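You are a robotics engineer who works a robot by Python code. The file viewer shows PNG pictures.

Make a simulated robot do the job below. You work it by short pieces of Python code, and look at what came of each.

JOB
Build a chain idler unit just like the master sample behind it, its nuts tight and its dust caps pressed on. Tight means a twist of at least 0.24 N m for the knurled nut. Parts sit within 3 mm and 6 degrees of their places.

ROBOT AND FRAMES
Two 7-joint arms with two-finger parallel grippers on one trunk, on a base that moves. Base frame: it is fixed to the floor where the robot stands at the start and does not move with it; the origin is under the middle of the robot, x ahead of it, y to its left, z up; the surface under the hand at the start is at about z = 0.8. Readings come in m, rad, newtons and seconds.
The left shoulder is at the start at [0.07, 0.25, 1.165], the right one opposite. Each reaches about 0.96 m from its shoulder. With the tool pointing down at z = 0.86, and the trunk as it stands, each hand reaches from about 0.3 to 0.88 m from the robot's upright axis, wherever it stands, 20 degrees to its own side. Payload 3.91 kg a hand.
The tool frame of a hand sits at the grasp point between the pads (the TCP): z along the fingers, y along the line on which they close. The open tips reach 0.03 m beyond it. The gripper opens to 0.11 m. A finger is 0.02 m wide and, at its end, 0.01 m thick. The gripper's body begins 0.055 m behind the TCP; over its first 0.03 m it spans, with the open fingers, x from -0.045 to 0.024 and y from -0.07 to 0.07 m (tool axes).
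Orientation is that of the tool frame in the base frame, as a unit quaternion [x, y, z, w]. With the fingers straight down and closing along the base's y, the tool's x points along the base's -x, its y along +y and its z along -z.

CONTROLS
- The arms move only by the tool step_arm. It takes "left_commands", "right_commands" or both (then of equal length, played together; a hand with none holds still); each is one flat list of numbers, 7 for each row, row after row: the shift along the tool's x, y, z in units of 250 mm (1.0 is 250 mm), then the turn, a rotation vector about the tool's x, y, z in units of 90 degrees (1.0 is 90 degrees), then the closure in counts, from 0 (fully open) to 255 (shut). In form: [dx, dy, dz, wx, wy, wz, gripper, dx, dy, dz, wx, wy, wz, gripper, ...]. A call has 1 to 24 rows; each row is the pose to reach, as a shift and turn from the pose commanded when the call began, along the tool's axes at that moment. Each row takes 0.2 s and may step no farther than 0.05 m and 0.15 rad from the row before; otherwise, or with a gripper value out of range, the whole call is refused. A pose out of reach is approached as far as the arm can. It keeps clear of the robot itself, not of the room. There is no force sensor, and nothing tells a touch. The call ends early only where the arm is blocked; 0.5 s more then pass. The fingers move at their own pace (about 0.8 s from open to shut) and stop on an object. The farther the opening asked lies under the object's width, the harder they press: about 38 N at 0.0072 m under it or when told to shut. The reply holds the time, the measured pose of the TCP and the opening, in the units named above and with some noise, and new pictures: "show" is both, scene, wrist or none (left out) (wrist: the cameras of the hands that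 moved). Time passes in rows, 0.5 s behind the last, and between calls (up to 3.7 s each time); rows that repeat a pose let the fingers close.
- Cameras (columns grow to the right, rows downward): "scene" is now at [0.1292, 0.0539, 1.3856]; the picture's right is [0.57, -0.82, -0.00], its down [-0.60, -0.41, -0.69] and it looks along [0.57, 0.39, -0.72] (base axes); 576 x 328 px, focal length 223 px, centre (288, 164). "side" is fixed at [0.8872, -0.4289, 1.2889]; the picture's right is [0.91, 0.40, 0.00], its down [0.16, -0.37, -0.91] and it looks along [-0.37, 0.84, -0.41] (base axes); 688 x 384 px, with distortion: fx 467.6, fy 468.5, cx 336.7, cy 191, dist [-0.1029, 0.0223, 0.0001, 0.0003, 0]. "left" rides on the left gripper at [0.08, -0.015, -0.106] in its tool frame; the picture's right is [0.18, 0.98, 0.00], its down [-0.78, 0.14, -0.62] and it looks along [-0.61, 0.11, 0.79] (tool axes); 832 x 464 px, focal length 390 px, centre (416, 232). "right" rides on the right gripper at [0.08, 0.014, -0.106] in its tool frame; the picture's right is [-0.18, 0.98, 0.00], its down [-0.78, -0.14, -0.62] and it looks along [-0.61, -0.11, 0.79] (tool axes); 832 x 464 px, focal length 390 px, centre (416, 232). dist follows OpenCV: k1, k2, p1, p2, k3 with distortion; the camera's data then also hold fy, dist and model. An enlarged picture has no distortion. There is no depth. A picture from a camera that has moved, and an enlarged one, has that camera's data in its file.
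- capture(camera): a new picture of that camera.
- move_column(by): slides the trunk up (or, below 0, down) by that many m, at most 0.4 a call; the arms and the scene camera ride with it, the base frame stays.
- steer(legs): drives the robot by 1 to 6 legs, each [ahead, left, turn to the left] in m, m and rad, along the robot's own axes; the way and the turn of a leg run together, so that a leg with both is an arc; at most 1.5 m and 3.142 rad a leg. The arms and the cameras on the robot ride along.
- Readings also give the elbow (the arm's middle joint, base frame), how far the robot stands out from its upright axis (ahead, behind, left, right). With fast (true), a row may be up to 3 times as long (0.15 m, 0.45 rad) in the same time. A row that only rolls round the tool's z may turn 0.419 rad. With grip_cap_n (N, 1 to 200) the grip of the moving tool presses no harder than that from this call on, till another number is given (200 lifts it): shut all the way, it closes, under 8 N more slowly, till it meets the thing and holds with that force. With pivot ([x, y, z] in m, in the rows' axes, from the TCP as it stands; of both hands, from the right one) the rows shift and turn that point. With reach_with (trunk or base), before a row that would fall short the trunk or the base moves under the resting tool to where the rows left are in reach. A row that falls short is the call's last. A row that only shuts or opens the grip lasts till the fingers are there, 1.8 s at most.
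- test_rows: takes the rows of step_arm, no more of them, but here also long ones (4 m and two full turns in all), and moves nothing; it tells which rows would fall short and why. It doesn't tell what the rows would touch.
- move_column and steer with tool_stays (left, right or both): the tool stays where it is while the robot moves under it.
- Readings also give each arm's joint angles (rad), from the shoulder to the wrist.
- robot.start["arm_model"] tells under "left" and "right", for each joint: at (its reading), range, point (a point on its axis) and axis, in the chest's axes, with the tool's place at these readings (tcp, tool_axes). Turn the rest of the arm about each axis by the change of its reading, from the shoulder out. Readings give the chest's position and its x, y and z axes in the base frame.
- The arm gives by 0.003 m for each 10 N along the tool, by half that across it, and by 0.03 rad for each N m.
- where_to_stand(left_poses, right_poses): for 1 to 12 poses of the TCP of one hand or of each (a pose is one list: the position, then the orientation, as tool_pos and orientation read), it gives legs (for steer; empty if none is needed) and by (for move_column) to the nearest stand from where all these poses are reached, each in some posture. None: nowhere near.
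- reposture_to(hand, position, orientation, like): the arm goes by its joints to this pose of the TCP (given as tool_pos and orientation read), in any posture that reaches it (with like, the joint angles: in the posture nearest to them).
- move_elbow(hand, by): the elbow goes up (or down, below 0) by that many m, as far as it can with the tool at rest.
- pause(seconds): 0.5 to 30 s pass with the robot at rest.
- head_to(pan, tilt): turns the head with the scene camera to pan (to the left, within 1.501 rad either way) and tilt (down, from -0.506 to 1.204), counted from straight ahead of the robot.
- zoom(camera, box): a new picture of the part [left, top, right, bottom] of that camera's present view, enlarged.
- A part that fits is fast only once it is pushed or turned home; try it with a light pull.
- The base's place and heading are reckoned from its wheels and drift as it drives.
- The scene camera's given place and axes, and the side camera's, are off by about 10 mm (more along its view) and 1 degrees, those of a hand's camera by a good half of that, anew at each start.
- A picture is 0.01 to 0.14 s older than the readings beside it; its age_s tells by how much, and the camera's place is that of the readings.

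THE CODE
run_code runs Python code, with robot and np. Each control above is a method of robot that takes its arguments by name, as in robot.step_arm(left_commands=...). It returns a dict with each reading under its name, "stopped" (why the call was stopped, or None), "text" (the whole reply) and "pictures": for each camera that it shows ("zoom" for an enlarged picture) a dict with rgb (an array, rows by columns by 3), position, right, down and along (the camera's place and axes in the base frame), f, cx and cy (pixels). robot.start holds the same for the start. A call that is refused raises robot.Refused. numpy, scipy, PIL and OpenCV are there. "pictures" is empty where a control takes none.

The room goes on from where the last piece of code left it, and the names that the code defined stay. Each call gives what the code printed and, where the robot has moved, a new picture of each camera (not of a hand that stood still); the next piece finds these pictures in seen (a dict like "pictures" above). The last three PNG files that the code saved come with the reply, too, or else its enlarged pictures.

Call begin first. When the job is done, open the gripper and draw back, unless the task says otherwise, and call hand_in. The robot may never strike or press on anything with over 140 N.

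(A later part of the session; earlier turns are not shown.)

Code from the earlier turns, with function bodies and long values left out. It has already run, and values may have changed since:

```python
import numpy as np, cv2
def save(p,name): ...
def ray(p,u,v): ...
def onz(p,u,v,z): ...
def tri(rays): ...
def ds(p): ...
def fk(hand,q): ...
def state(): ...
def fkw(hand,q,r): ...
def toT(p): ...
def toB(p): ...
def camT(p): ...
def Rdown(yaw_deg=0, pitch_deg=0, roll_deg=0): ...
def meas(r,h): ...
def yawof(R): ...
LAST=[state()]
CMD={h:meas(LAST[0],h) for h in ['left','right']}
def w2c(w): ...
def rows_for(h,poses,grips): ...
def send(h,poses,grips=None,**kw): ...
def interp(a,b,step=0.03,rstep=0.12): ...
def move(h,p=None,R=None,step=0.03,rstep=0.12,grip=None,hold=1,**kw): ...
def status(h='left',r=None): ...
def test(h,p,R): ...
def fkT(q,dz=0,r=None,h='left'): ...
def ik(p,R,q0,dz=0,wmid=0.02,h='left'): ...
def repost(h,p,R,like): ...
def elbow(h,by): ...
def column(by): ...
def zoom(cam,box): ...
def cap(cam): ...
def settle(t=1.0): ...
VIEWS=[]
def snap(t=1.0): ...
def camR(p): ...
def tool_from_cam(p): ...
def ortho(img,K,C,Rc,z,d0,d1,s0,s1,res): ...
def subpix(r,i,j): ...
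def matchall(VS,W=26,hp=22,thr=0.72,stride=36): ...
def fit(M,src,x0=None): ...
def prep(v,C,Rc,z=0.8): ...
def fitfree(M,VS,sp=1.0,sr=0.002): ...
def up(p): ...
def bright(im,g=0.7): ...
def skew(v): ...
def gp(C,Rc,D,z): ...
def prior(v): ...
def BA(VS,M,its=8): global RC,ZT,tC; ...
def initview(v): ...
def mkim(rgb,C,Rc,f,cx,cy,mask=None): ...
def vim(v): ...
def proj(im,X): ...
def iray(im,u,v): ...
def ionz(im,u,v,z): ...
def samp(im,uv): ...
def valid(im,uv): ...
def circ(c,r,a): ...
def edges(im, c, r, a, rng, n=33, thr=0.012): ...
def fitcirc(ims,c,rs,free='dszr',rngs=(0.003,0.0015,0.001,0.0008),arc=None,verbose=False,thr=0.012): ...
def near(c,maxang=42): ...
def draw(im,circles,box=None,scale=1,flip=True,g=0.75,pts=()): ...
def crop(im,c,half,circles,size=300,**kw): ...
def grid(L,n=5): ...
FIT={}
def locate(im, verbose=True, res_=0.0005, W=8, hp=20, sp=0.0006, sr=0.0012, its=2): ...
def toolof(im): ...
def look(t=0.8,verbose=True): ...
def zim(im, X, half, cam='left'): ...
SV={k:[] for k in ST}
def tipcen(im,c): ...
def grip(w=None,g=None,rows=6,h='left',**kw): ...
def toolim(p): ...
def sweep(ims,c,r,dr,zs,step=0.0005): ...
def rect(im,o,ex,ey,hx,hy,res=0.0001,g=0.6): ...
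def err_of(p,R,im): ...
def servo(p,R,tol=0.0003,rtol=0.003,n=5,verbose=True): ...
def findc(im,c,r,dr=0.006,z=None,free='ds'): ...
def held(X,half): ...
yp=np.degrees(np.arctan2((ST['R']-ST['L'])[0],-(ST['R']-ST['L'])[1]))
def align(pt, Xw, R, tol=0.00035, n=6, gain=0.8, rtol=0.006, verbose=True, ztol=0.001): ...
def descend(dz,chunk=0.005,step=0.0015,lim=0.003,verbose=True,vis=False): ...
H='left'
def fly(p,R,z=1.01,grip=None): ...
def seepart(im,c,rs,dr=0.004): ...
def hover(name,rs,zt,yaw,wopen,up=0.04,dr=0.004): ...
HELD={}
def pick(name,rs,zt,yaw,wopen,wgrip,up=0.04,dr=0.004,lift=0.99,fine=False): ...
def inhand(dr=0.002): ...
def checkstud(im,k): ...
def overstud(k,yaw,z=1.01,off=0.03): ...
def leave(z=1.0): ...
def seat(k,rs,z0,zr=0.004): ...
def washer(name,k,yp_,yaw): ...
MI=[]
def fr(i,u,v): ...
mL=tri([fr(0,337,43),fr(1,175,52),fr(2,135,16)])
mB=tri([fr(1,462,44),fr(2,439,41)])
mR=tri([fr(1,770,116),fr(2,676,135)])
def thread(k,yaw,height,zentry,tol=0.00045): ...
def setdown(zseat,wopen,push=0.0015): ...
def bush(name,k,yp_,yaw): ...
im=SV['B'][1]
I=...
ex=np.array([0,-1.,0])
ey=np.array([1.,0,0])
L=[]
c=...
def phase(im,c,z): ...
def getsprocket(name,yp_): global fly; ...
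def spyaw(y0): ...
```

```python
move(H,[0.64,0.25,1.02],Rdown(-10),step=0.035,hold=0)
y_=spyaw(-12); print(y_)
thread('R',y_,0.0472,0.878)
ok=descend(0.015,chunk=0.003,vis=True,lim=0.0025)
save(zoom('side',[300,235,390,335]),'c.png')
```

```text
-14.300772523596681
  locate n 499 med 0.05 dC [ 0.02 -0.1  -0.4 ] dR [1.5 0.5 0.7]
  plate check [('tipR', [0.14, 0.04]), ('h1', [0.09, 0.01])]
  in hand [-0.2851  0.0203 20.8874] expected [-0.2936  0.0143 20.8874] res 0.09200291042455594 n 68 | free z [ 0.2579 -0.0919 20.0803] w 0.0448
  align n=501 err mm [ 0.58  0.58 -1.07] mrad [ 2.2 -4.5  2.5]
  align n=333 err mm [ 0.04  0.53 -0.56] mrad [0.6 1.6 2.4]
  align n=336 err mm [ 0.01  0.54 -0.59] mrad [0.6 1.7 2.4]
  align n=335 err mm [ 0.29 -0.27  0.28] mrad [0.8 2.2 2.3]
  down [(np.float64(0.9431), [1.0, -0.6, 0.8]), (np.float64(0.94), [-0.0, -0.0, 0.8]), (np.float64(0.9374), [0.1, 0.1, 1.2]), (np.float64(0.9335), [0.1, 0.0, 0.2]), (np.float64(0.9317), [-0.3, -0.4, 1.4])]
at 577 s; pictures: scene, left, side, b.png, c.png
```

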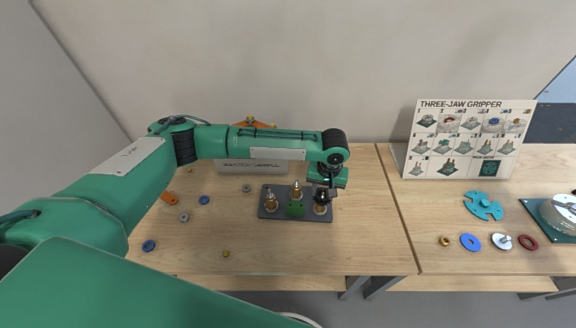

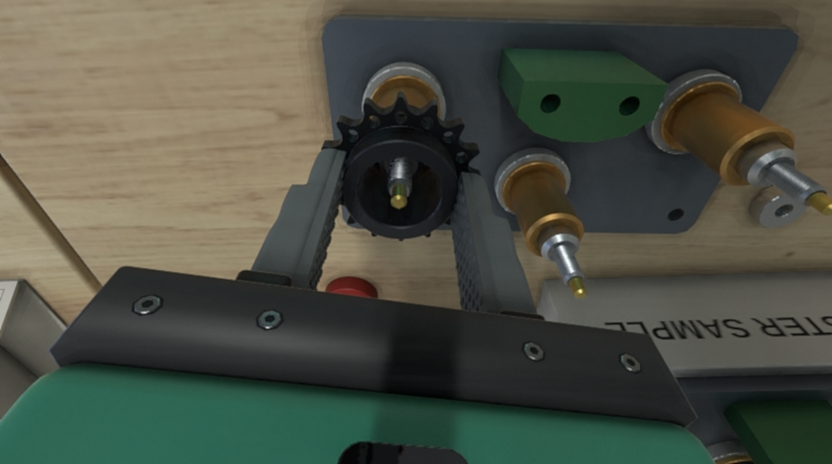

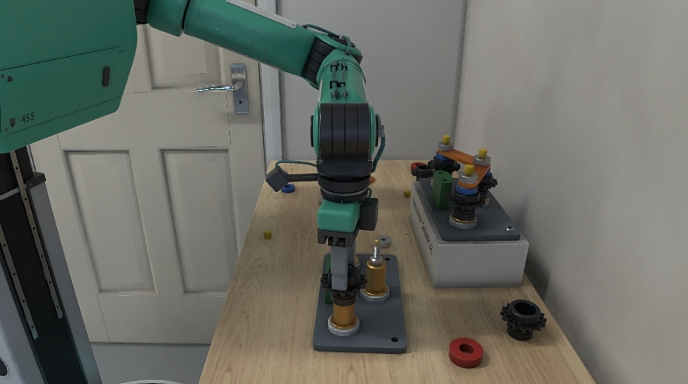

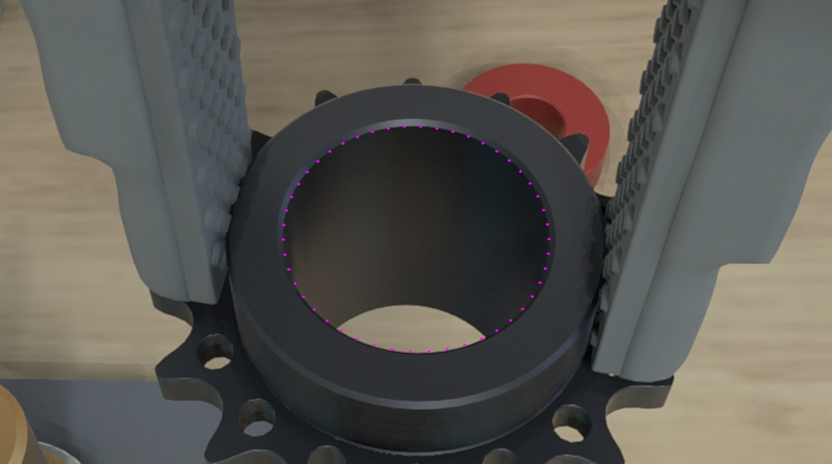

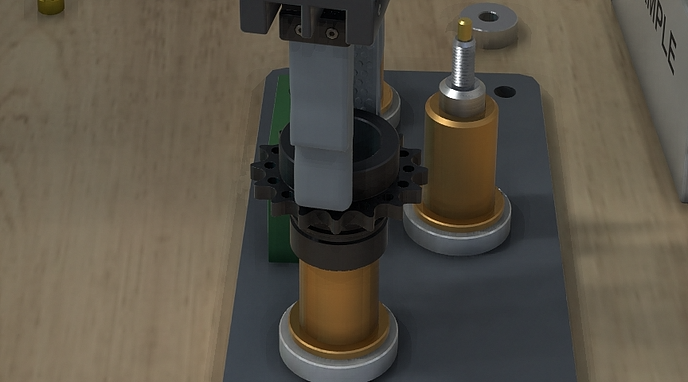

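```python
setdown(0.8253,0.056)
seat('R',[0.0225,0.0161],0.873);
for n in ['k2','k3']:
    c=FIT[n][0]; print(n,test(H,[c[0],c[1],0.868],Rdown(-20))['text'])
```

```text
down [(np.float64(0.9244), [0.4, -1.3, 2.1]), (np.float64(0.9141), [0.2, 0.2, -0.2]), (np.float64(0.9066), [0.3, 0.3, 0.2]), (np.float64(0.8987), [0.2, -0.8, 0.3])]
  down [(np.float64(0.8967), [0.3, -0.0, 1.5]), (np.float64(0.8944), [0.3, -0.1, 2.5])]
  underside at 0.8263 seat 0.8253
  locate n 552 med 0.06 dC [0.07 0.22 0.79] dR [-0.3 -0.8  0.8]
  seat R top z 0.8748 expected 0.873 score 0.108
k2 every row is in reach
k3 left hand would fall short: row 2 (row 2: the arm is stretched; short by 0.021 m and 0.0 rad; the last pose is in reach with the trunk moved by -0.1 m; with reach_with the robot looks for a place from which the rows are in reach)
at 588 s; pictures: scene, left, side, c.png
```

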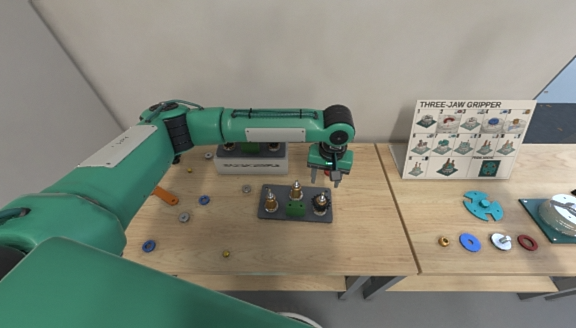

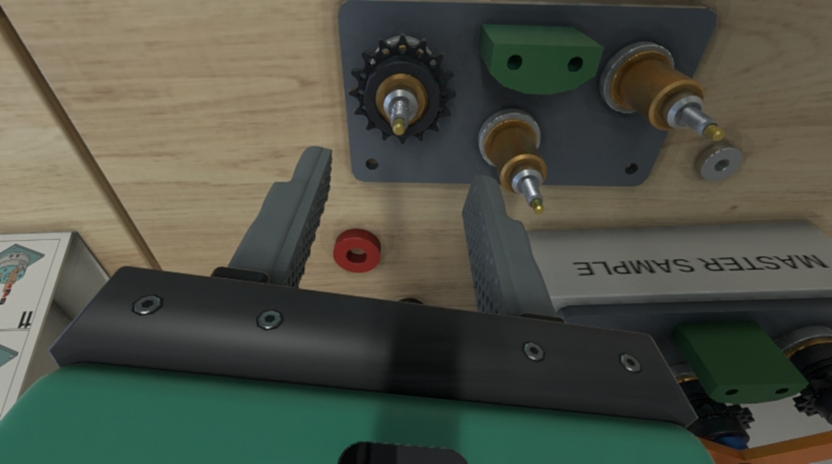

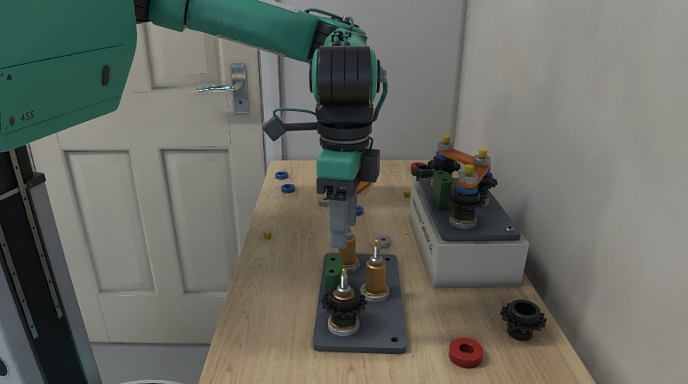

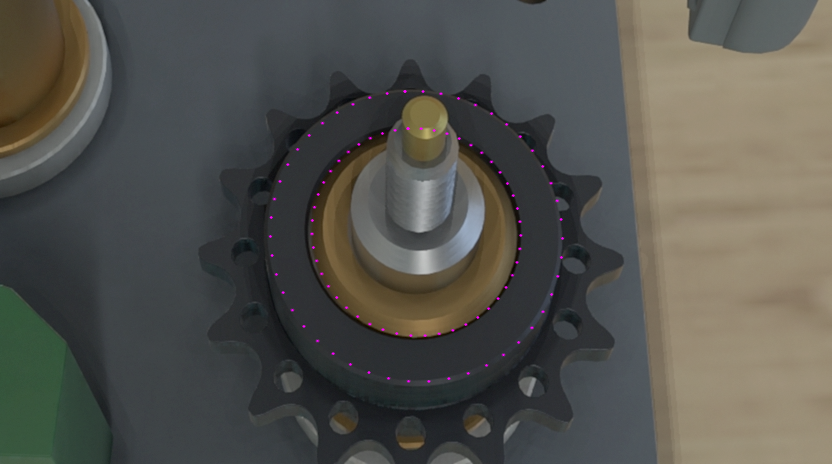

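```python
def putsprocket(k,y0):
    thread(k,spyaw(y0),0.0472,0.878)
    assert descend(0.012,chunk=0.003,vis=True,lim=0.0025)
    setdown(0.8262,0.056,push=0.001); seat(k,[0.0225,0.0161],0.874)
move(H,[0.70,0.28,1.02],Rdown(-10),step=0.035)
getsprocket('k2',-10); status()
move(H,[0.70,0.28,1.02],Rdown(-10),step=0.035,hold=0)
putsprocket('L',0)
```

```text
left pos [0.8819 0.3697 0.9381] yaw -9.7 err mm [1.18 1.5  0.1 ] deg [-0.11  0.04  0.32] w 0.0658 elb [0.528 0.423 1.225] q [ 1.09  1.13 -1.31  1.06  1.48 -1.32  0.04]
  locate n 263 med 0.07 dC [-0.32 -1.07  0.91] dR [-0.   0.2 -0.5]
  part at [0.8808 0.3684 0.8487] shift mm [0.12 0.16 0.  ] res 0.029766218885448475 n 69
  phase -2.581378131596242
left pos [0.882  0.3693 0.9099] yaw -9.8 err mm [1.2  0.94 1.9 ] deg [-0.11  0.04  0.2 ] w 0.0658 elb [0.527 0.419 1.211] q [ 1.04  1.1  -1.31  1.01  1.48 -1.27  0.02]
  locate n 199 med 0.06 dC [-0.17 -0.39 -0.1 ] dR [ 0.1  0.3 -0. ]
  part at [0.8808 0.3684 0.8487] shift mm [-0.06  0.    0.  ] res 0.01963054114679369 n 68
  align n=157 err mm [-0.53 -0.01 -0.34] mrad [ 0.6 -1.1 -2.2]
  part at [0.8806 0.3684 0.8487] shift mm [-0.23 -0.    0.  ] res 0.044721989565973605 n 70
  gripped w 0.0451 tcp [0.8815 0.3681 0.8682]
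  in hand [ 0.7235 -0.1192 19.4225] expected [ 0.6773  0.     19.4225] res 0.030667051454436045 n 71 | free z [ 0.5535 -0.0966 19.6873] w 0.0451
left pos [0.8804 0.3686 1.0201] yaw -9.8 err mm [0.23 0.49 0.1 ] deg [0.07 0.22 0.2 ] w 0.0451 elb [0.514 0.44  1.255] q [ 1.23  1.2  -1.31  1.15  1.48 -1.46  0.08]
  locate n 792 med 0.08 dC [-1.12 -0.42 -0.58] dR [ 0.3  0.  -1.1]
  plate check [('tipL', [0.0, 0.09])]
  in hand [ 0.6969 -0.1322 19.4225] expected [ 0.7235 -0.1192 19.4225] res 0.036580497978925056 n 70 | free z [ 0.5338 -0.1079 19.6779] w 0.0451
  align n=568 err mm [-0.92  0.64 -1.61] mrad [ 0.7 -2.3  3.9]
  align n=293 err mm [-0.68 -0.9  -0.69] mrad [ 1.  -2.5  3.8]
  align n=309 err mm [-0.34  0.12 -0.09] mrad [-0.4 -2.7 -4.8]
  down [(np.float64(0.9423), [0.7, -0.6, 1.2]), (np.float64(0.9395), [0.8, 0.0, 1.3]), (np.float64(0.9373), [0.4, 0.1, 2.1]), (np.float64(0.9335), [0.4, 0.1, 1.4])]
  down [(np.float64(0.9265), [0.1, 0.1, 1.2]), (np.float64(0.9192), [1.9, 0.0, 0.8]), (np.float64(0.9124), [0.0, 0.1, 0.9]), (np.float64(0.9043), [-0.0, -0.6, -0.4]), (np.float64(0.8974), [0.7, 0.7, -0.4])]
  down [(np.float64(0.8957), [0.3, 0.2, 0.9]), (np.float64(0.8943), [0.2, 0.2, 2.4])]
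  underside at 0.8276 seat 0.8262
  locate n 691 med 0.08 dC [-0.36 -0.74  0.2 ] dR [ 0.  -0.4 -0.9]
  seat L top z 0.8748 expected 0.874 score 0.117
at 635 s; pictures: scene, left, side, a.png, b.png, c.png
```

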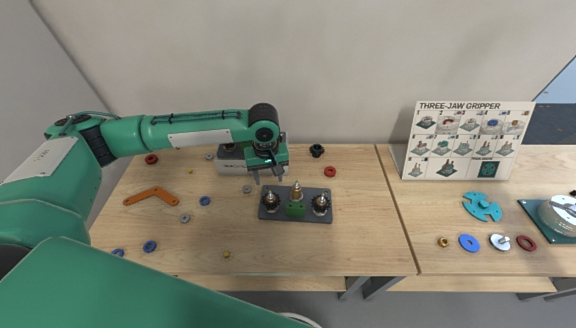

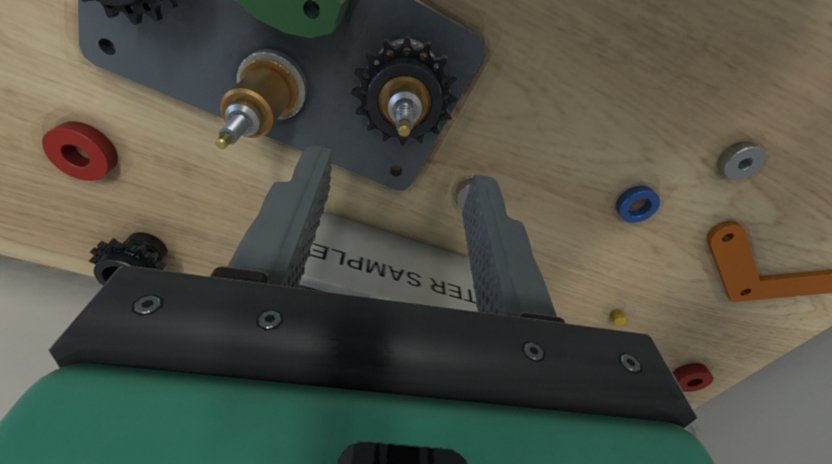

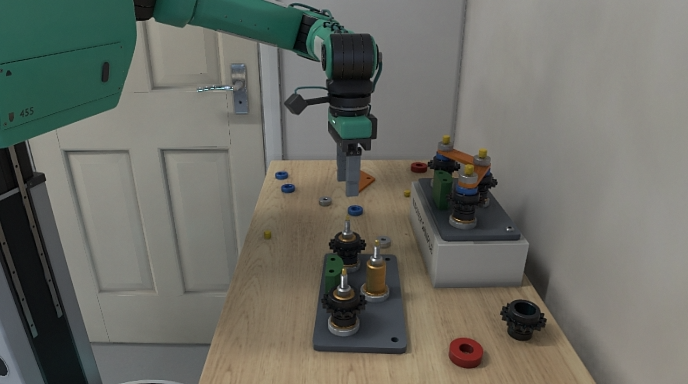

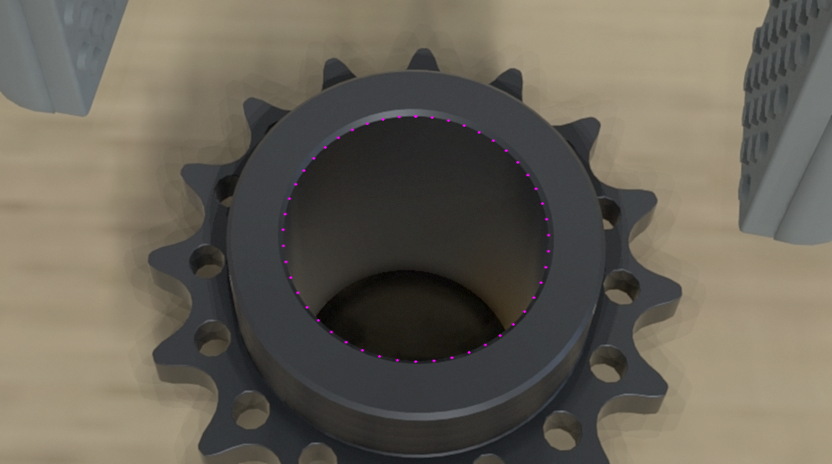

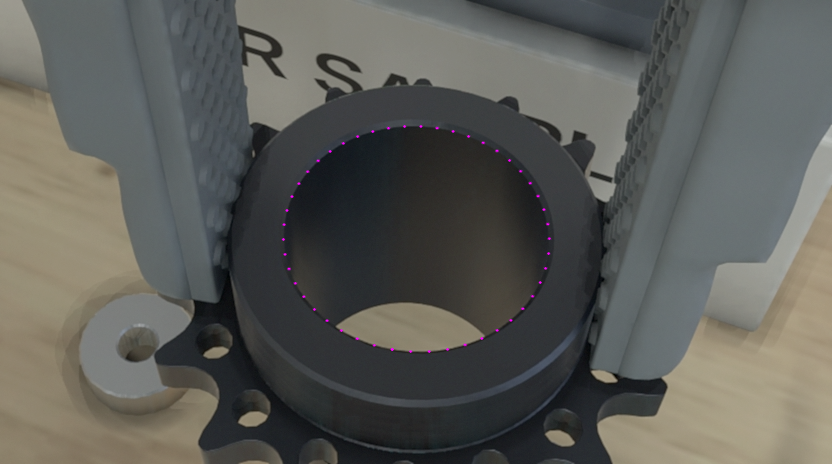

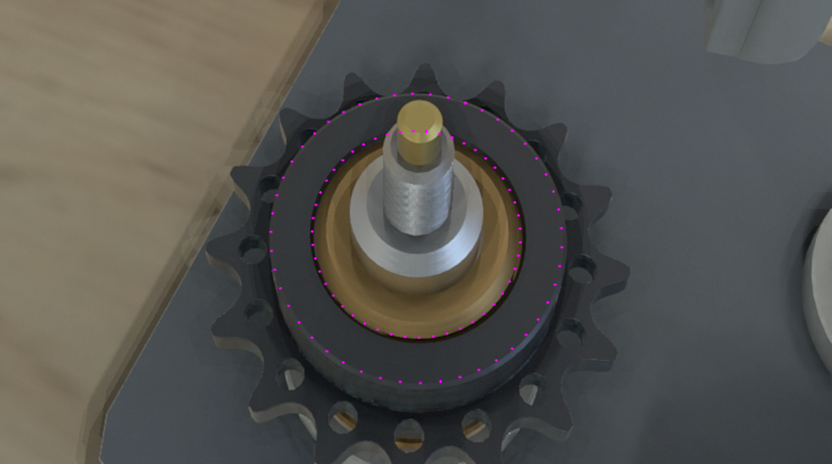

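```python
move(H,[0.68,-0.2,1.14],Rdown(-25),step=0.035)
column(-0.135); status(); status('right')
c=FIT['k3'][0]; print(test(H,[c[0],c[1],0.868],Rdown(-30))['text'])
q,e=ik(np.array([c[0],c[1],0.868]),Rdown(-30),np.array(LAST[0]['left_joint angles']),wmid=0.001); pts=fkT(q)[2]; print(q,e,pts)
print('forearm to master cap',min(np.linalg.norm(pts[3]+(pts[5]-pts[3])*t-mR[0]) for t in np.linspace(0,1,50)))
save(bright(VIEWS[36]['full']['rgb'],0.6),'a.png'); save(bright(VIEWS[26]['full']['rgb'],0.6),'b.png'); save(bright(VIEWS[24]['full']['rgb'],0.6),'c.png')
```

```text
chest z 1.1737 None
left pos [ 0.6803 -0.2007  1.0063] yaw -24.9 err mm [ 0.33 -0.7   1.3 ] deg [0.05 0.1  0.13] w 0.0559 elb [0.656 0.166 1.125] q [ 1.43  0.42 -1.32  1.71  1.47 -1.77  1.13]
right pos [ 0.3449 -0.7015  1.1524] yaw -63.6 err mm [-0.89 -0.01 -0.9 ] deg [ 0.08 -0.08  0.11] w 0.11 elb [ 0.008 -0.725  1.184] q [ 2.2   1.57 -1.72  1.97 -1.37  2.01 -1.89]
every row is in reach
[ 1.3798  0.0009 -1.407   0.4296  1.3462 -1.4633  0.2021] 1.0444632089949739e-06 [[ 0.2365  0.0625  1.1747]
 [ 0.2589  0.1347  1.1749]
 [ 0.3715  0.0999  1.1521]
 [ 0.6289 -0.0002  1.1021]
 [ 0.7296 -0.0633  1.085 ]
 [ 0.9167 -0.2294  1.058 ]
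 [ 0.9167 -0.2294  1.003 ]]
forearm to master cap 0.12346705012477585
at 639 s; pictures: scene, right, left, side, a.png, b.png, c.png
```

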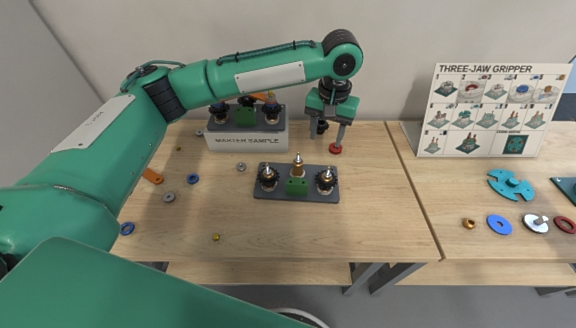

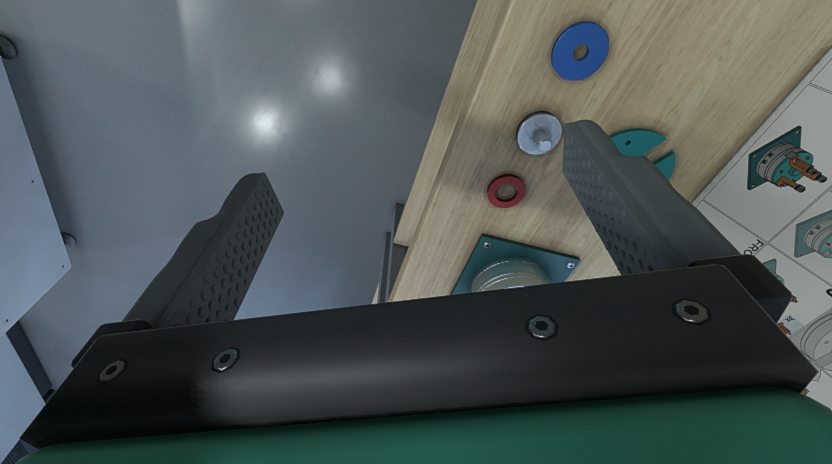

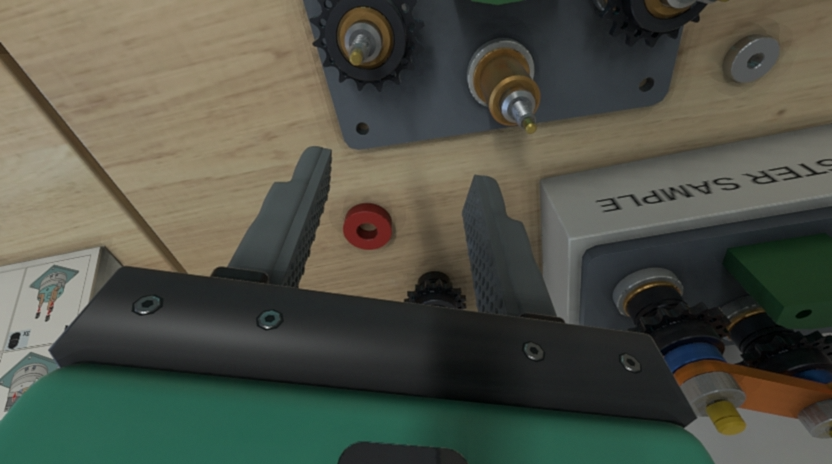

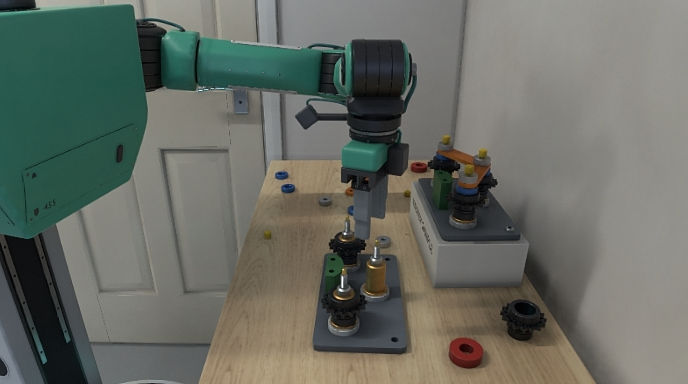

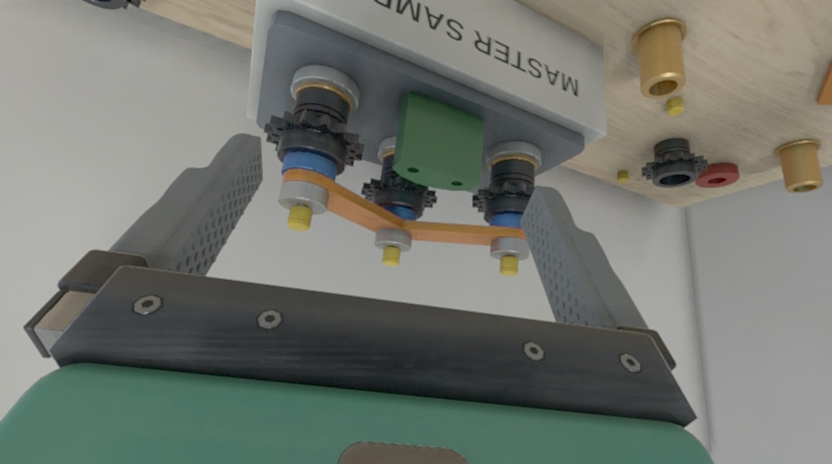

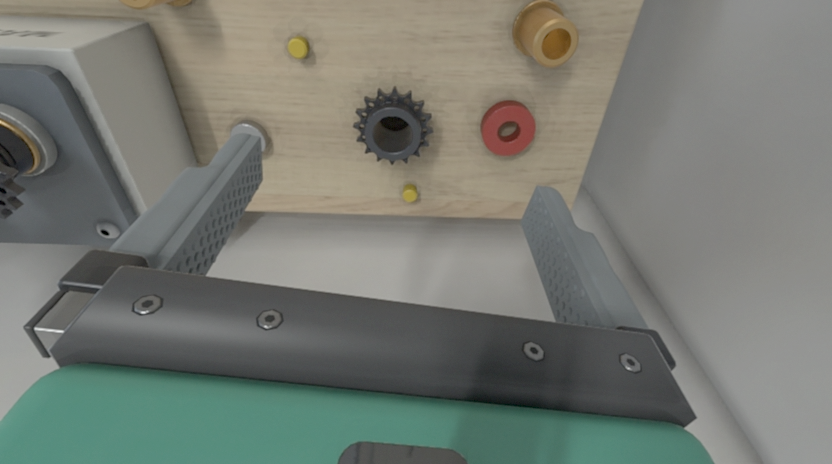

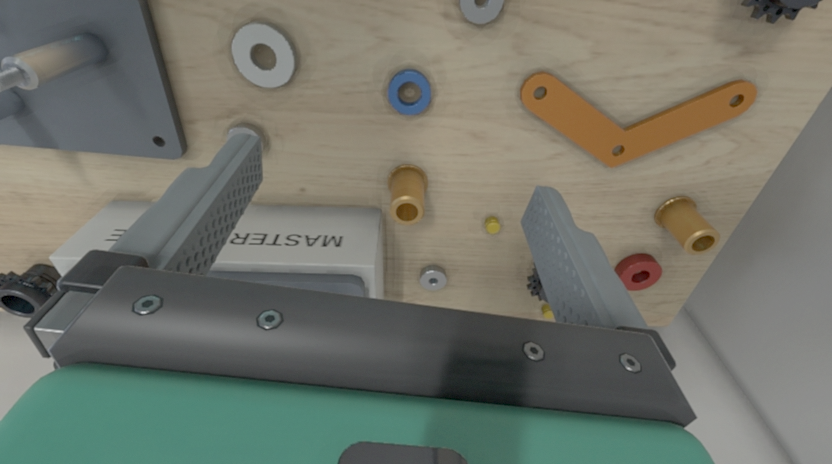

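```python
def r2(vi,u,v):
    o,d=iray(vim(VIEWS[vi]),2*u,2*v); d=np.array([d[0],d[1],0]); return np.array([o[0],o[1],0]),d/np.linalg.norm(d)
RS=[r2(36,698,300),r2(36,708,420),r2(26,680,325),r2(26,760,432),r2(24,760,392)]
A=sum(np.eye(2)-np.outer(d[:2],d[:2]) for o,d in RS); b=sum((np.eye(2)-np.outer(d[:2],d[:2]))@o[:2] for o,d in RS); cw=np.linalg.solve(A,b); print('corner',cw,[float(np.cross(cw-o[:2],d[:2])) for o,d in RS])
assert cw[0]>1.01
move(H,[0.78,-0.24,1.01],Rdown(-30),step=0.03); status()
getsprocket('k3',-30); status()
```

```text
corner [1.0389 0.6498] [0.0014402561002645475, -0.002667787625088125, -0.005265908266651742, -0.0002339249863051729, 0.006683177724030598]
left pos [ 0.7799 -0.2398  1.0113] yaw -30.1 err mm [-0.07  0.18  1.3 ] deg [-0.    0.   -0.14] w 0.0559 elb [0.659 0.109 1.14 ] q [ 1.47  0.28 -1.33  1.3   1.42 -1.75  0.77]
left pos [ 0.9161 -0.2291  0.9403] yaw -30.1 err mm [-0.63  0.34  2.3 ] deg [ 0.05  0.1  -0.14] w 0.066 elb [0.64  0.027 1.134] q [ 1.46  0.07 -1.38  0.59  1.35 -1.58  0.28]
  locate n 308 med 0.06 dC [-0.66  0.    0.43] dR [-0.1  0.  -0.4]
  part at [ 0.9168 -0.2294  0.8478] shift mm [0.09 0.03 0.  ] res 0.0640590149967226 n 70
  phase 2.553808883481956
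left pos [ 0.9164 -0.2302  0.9087] yaw -30.1 err mm [-0.39 -0.86  0.7 ] deg [ 0.05  0.1  -0.14] w 0.066 elb [0.64  0.02  1.119] q [ 1.42  0.05 -1.38  0.55  1.33 -1.54  0.26]
  locate n 264 med 0.05 dC [-0.22 -0.43  0.14] dR [-0.1  0.4  0.2]
  part at [ 0.9167 -0.2293  0.8478] shift mm [-0.08  0.02  0.  ] res 0.056691028500120005 n 71
  align n=193 err mm [-1.09 -0.    0.56] mrad [-1.5 -0.4  2.2]
  align n=195 err mm [-0.67 -0.45 -0.24] mrad [-1.2  0.3  1.8]
  align n=196 err mm [0.7  0.2  0.02] mrad [-2.  -1.4  1.8]
  part at [ 0.9167 -0.2293  0.8478] shift mm [0.02 0.01 0.  ] res 0.03900448695528039 n 66
  gripped w 0.0451 tcp [ 0.9159 -0.2293  0.8685]
  in hand [-0.8484 -0.0509 20.6572] expected [-0.7835  0.     20.6572] res 0.0767399140721367 n 69 | free z [-0.4553 -0.1063 20.0572] w 0.0451
left pos [ 0.9173 -0.2282  1.0207] yaw -30.0 err mm [0.85 0.92 0.7 ] deg [ 0.31  0.1  -0.03] w 0.0451 elb [0.64  0.023 1.177] q [ 1.57  0.06 -1.35  0.58  1.38 -1.69  0.28]
at 656 s; pictures: scene, left, side, a.png, b.png
```

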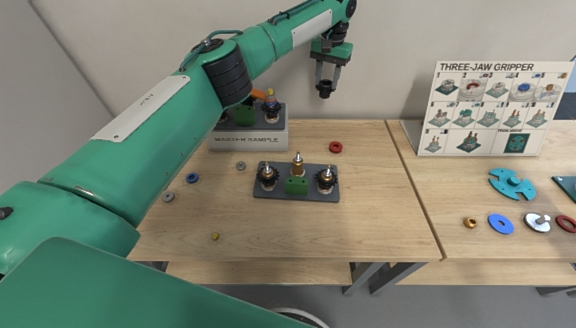

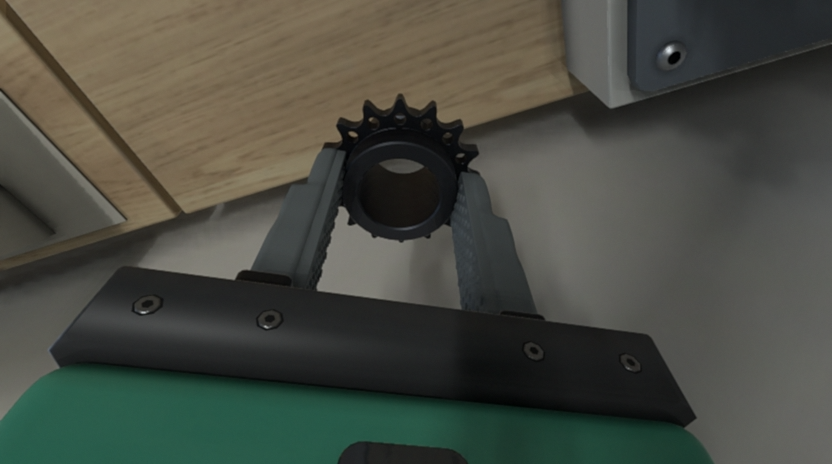

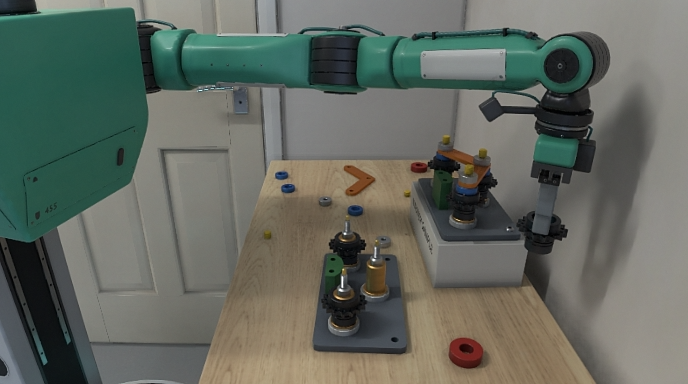

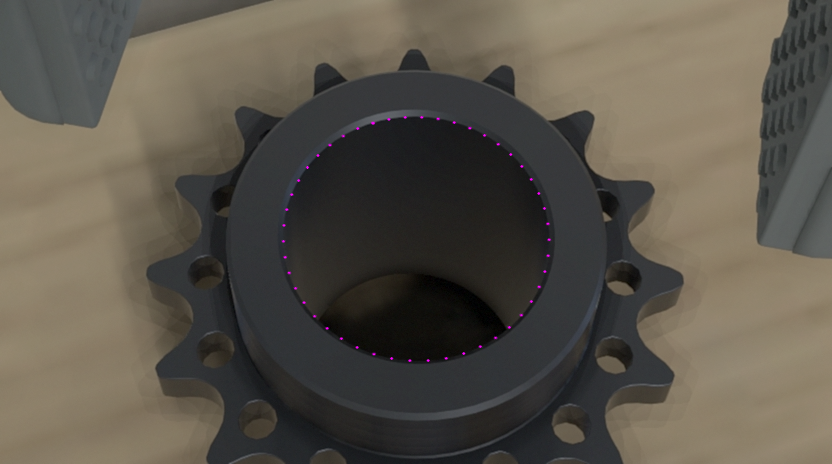

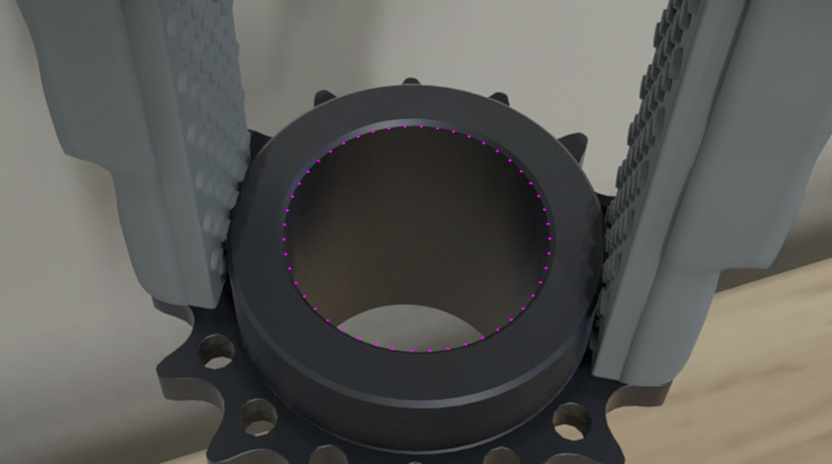

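```python
move(H,[0.74,-0.22,1.02],Rdown(-20),step=0.03,hold=0)
putsprocket('B',-8); status()
```

```text
locate n 605 med 0.05 dC [ 0.35 -0.35 -0.33] dR [-0.6 -0.8  0.8]
  plate check [('tipB', [0.1, -0.01]), ('h1', [0.11, 0.1]), ('h2', [0.1, -0.13])]
  in hand [-0.8791 -0.0478 20.6572] expected [-0.8484 -0.0509 20.6572] res 0.0741630636363795 n 69 | free z [-0.4669 -0.1113 20.0282] w 0.0451
  align n=591 err mm [ 2.18  0.06 -1.08] mrad [-0.9  1.4 -2. ]
  align n=583 err mm [-0.05 -0.51 -0.21] mrad [-1.1  1.5 -2.1]
  align n=403 err mm [-0.32 -0.06 -0.31] mrad [-0.9  1.4 -1.9]
  down [(np.float64(0.9432), [-0.6, 0.4, 1.2]), (np.float64(0.9406), [-1.4, -0.1, 1.6]), (np.float64(0.937), [-2.0, 0.5, 1.0]), (np.float64(0.9346), [-1.5, 0.3, 1.6])]
  down [(np.float64(0.927), [-2.8, 1.0, 0.8]), (np.float64(0.9206), [-1.2, 0.3, 1.2]), (np.float64(0.9144), [-1.3, 1.0, 1.8]), (np.float64(0.9069), [-1.2, 0.9, 1.1]), (np.float64(0.9002), [-1.3, 0.8, 1.1])]
  down [(np.float64(0.897), [-1.3, 0.0, 1.0]), (np.float64(0.8944), [-1.1, -0.2, 1.3])]
  underside at 0.8265 seat 0.8262
  locate n 723 med 0.06 dC [0.   0.43 0.52] dR [ 0.3 -1.2 -1.5]
  seat B top z 0.8768 expected 0.874 score 0.124
left pos [ 0.6981 -0.1342  1.0003] yaw -14.4 err mm [-1.45 -0.82  0.3 ] deg [ 0.14 -0.01  0.23] w 0.0559 elb [0.648 0.231 1.126] q [ 1.43  0.58 -1.33  1.79  1.49 -1.76  1.24]
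at 684 s; pictures: scene, left, side, b.png, c.png
```

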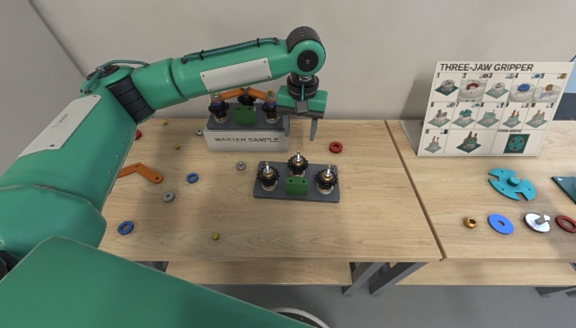

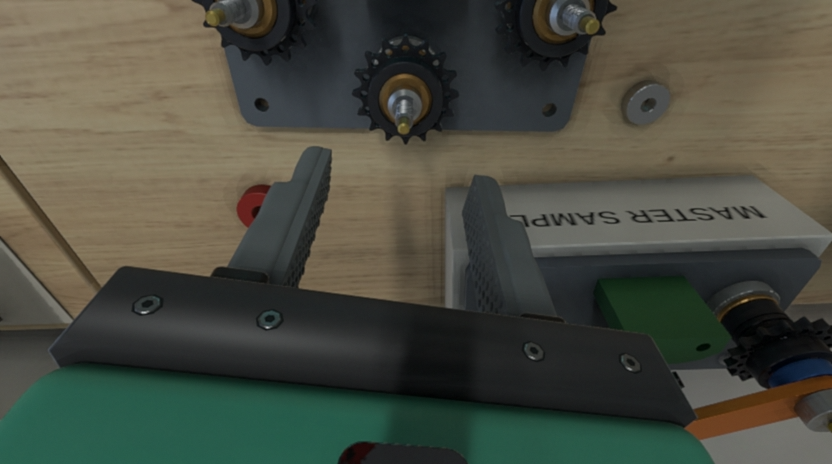

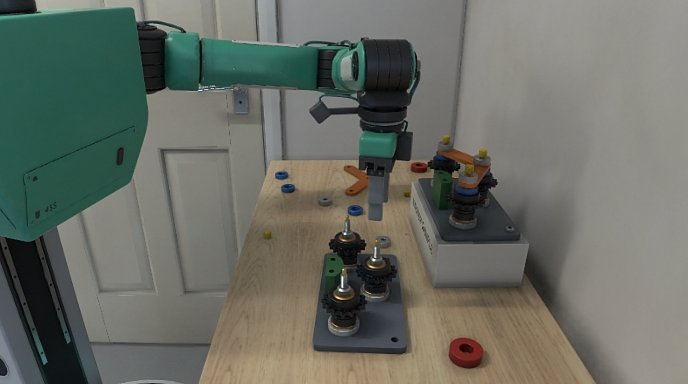

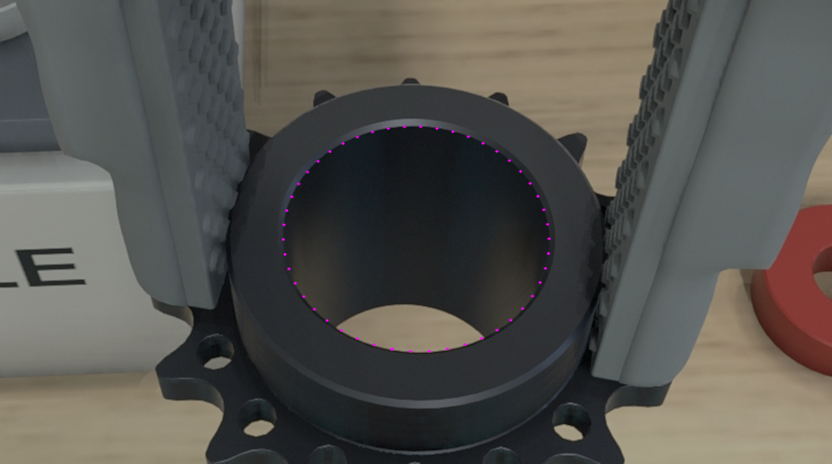

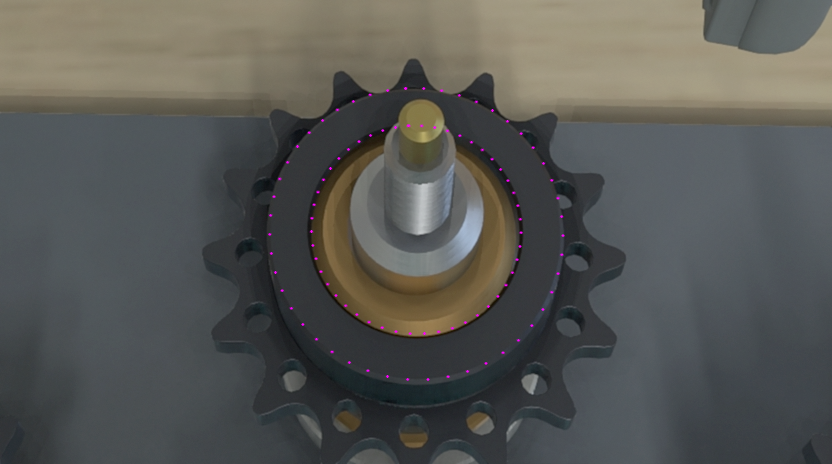

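```python
column(0.135)
move(H,[0.68,0.0,1.02],Rdown(-10)); status()
def spacer(name,k,yp_,yaw,dr=0.004):
    pick(name,[0.018,0.0102],0.8335,yp_,0.054,0.024,dr=dr,lift=1.0)
    move(H,[0.64,min(CMD[H][0][1],0.22),1.01],Rdown(-10),step=0.035,hold=0)
    thread(k,yaw,0.0103,0.889)
    assert descend(0.009,chunk=0.003,vis=True,lim=0.0028)
    setdown(0.8752,0.046,push=0.001); seat(k,[0.018,0.0102],0.8855)
spacer('b1','R',-10,-12)
```

```text
chest z 1.3021 None
left pos [ 0.6772 -0.0021  1.0204] yaw -10.0 err mm [-2.78 -2.07  0.4 ] deg [ 0.29  0.15 -0.04] w 0.0559 elb [0.584 0.36  1.224] q [ 1.24  0.92 -1.41  2.01  1.34 -1.56  1.2 ]
left pos [0.6861 0.2005 0.8749] yaw -10.2 err mm [-0.98 -0.25  1.4 ] deg [ 0.   -0.   -0.15] w 0.0541 elb [0.479 0.465 1.228] q [ 0.98  1.28 -1.52  1.87  1.23 -1.13  0.79]
  locate n 153 med 0.1 dC [-0.39 -0.68 -0.07] dR [-0.4  0.2  0.1]
  part at [0.6872 0.2009 0.8106] shift mm [0.11 0.11 0.  ] res 0.05816125324756456 n 144
  align n=84 err mm [-0.08 -0.62 -1.42] mrad [0.2 1.5 1.9]
  align n=63 err mm [-0.32  0.84 -0.46] mrad [-0.1  0.8  1.7]
  align n=71 err mm [-0.09  0.13  0.26] mrad [0.3 0.8 2. ]
  part at [0.6872 0.2008 0.8106] shift mm [ 0.   -0.03  0.  ] res 0.06711689123687498 n 144
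  gripped w 0.0332 tcp [0.6868 0.2014 0.8334]
  in hand [-0.7033 -0.0578 22.7995] expected [-0.4796  0.     22.7995] res 0.08855690902906388 n 141 | free z [-0.6752 -0.0539 22.7592] w 0.0332
  locate n 562 med 0.05 dC [-0.31  0.6   0.01] dR [-0.6  0.1 -0.1]
  plate check [('tipR', [0.15, -0.03]), ('h1', [0.11, -0.04]), ('h2', [0.1, -0.18]), ('g1', [-0.05, -0.05]), ('g2', [-0.02, -0.2])]
  in hand [-0.7221 -0.0613 22.7995] expected [-0.7033 -0.0578 22.7995] res 0.09452505507634261 n 142 | free z [-0.7207 -0.0651 22.797 ] w 0.0332
  align n=375 err mm [ 0.8   0.95 -1.01] mrad [1.  0.  0.3]
  align n=302 err mm [ 1.41 -0.75 -1.76] mrad [ 0.7 -0.2  0.3]
  align n=297 err mm [-0.14  0.45 -0.9 ] mrad [0.9 0.3 0.2]
  align n=296 err mm [ 0.21 -0.37  0.19] mrad [ 0.8  1.  -0.2]
  down [(np.float64(0.9198), [-1.1, 0.0, 2.6]), (np.float64(0.9161), [-1.2, 0.3, 1.9]), (np.float64(0.9131), [-1.4, 0.0, 1.8])]
  CONTACT [(np.float64(0.9124), [-1.6, 0.0, 3.1])]
  underside at 0.8793 seat 0.8752
Traceback (most recent call last):
  File "code65", line 10, in <module>
    spacer('b1','R',-10,-12)
    ~~~~~~^^^^^^^^^^^^^^^^^^
  File "code65", line 9, in spacer
    setdown(0.8752,0.046,push=0.001); seat(k,[0.018,0.0102],0.8855)
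    ~~~~~~~^^^^^^^^^^^^^^^^^^^^^^^^^
  File "code54", line 8, in setdown
    assert zb<zseat+0.0015
           ^^^^^^^^^^^^^^^
AssertionError
at 722 s; pictures: scene, right, left, side, a.png, b.png
```

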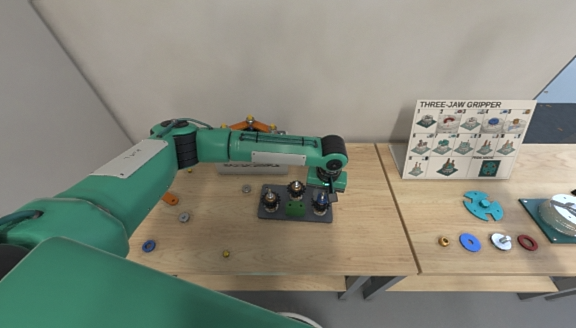

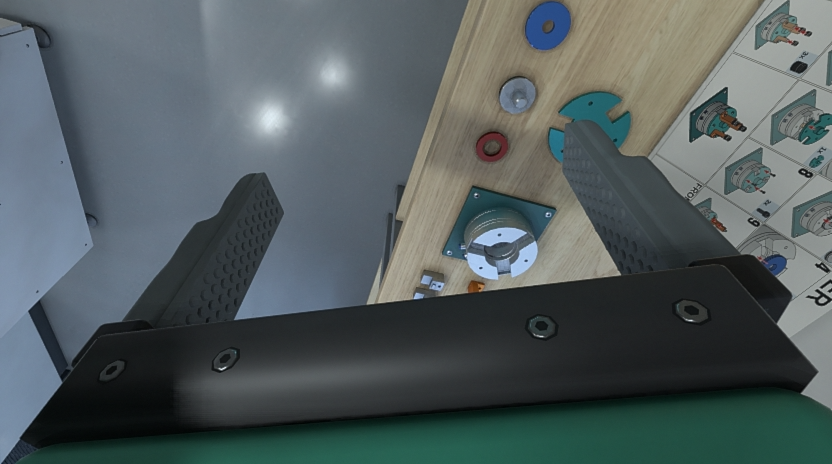

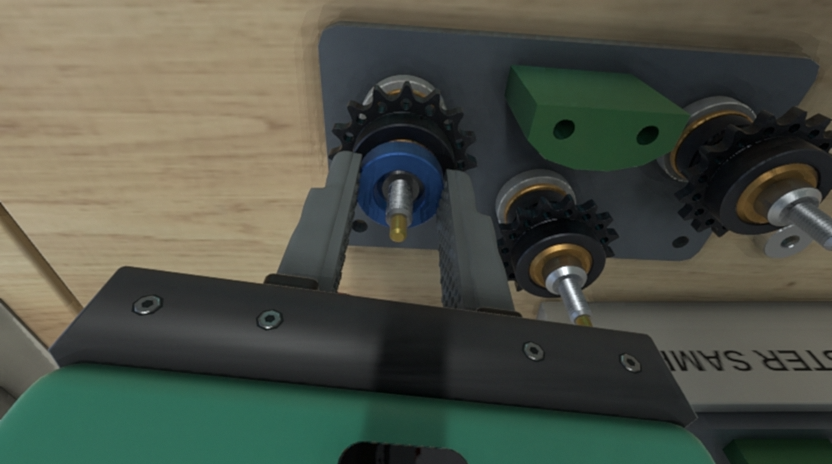

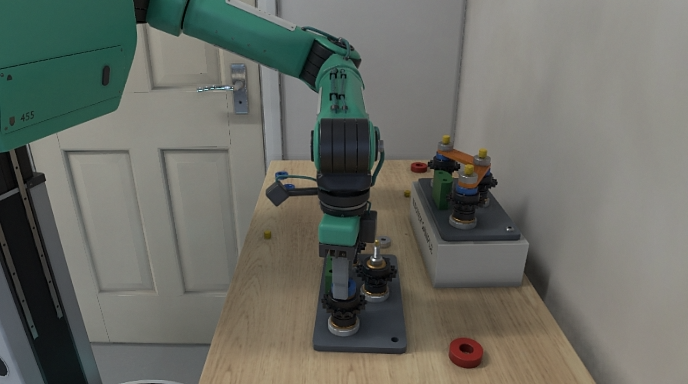

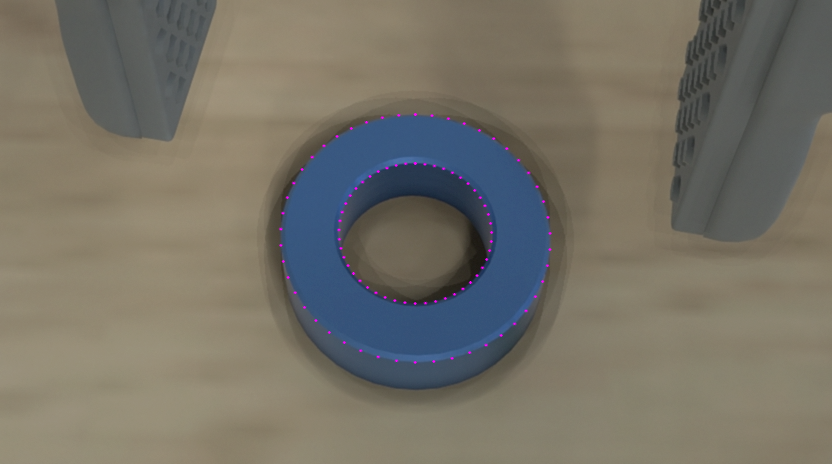

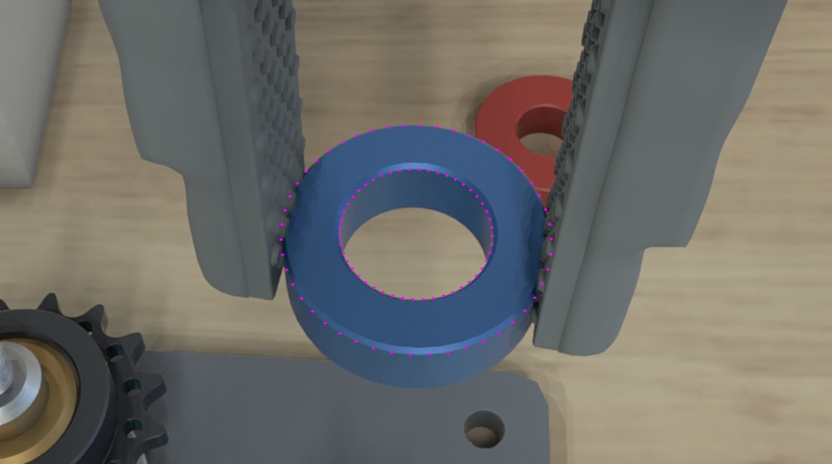

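```python
CMD[H]=(CMD[H][0]+np.array([-0.0012,0,0.0019]),CMD[H][1])
descend(0.003,chunk=0.0015,vis=True,lim=0.0035)
p_,R_=toolof(look()); print('underside',(p_+R_@HELD['bot']))
inhand()
save(zoom('side',[310,265,380,325]),'c.png')
```

```text
down [(np.float64(0.9102), [-0.3, 0.6, 0.6]), (np.float64(0.9085), [-0.3, 0.6, 0.3])]
  locate n 274 med 0.05 dC [-0.8   0.39 -0.49] dR [0.1 0.3 0. ]
underside [ 0.6415 -0.2141  0.8754]
  in hand [-1.0522 -0.0548 22.7995] expected [-0.7221 -0.0613 22.7995] res 0.12282989995937403 n 128 | free z [-1.38    0.0175 23.4197] w 0.0323
at 725 s; pictures: scene, left, side, b.png, c.png
```

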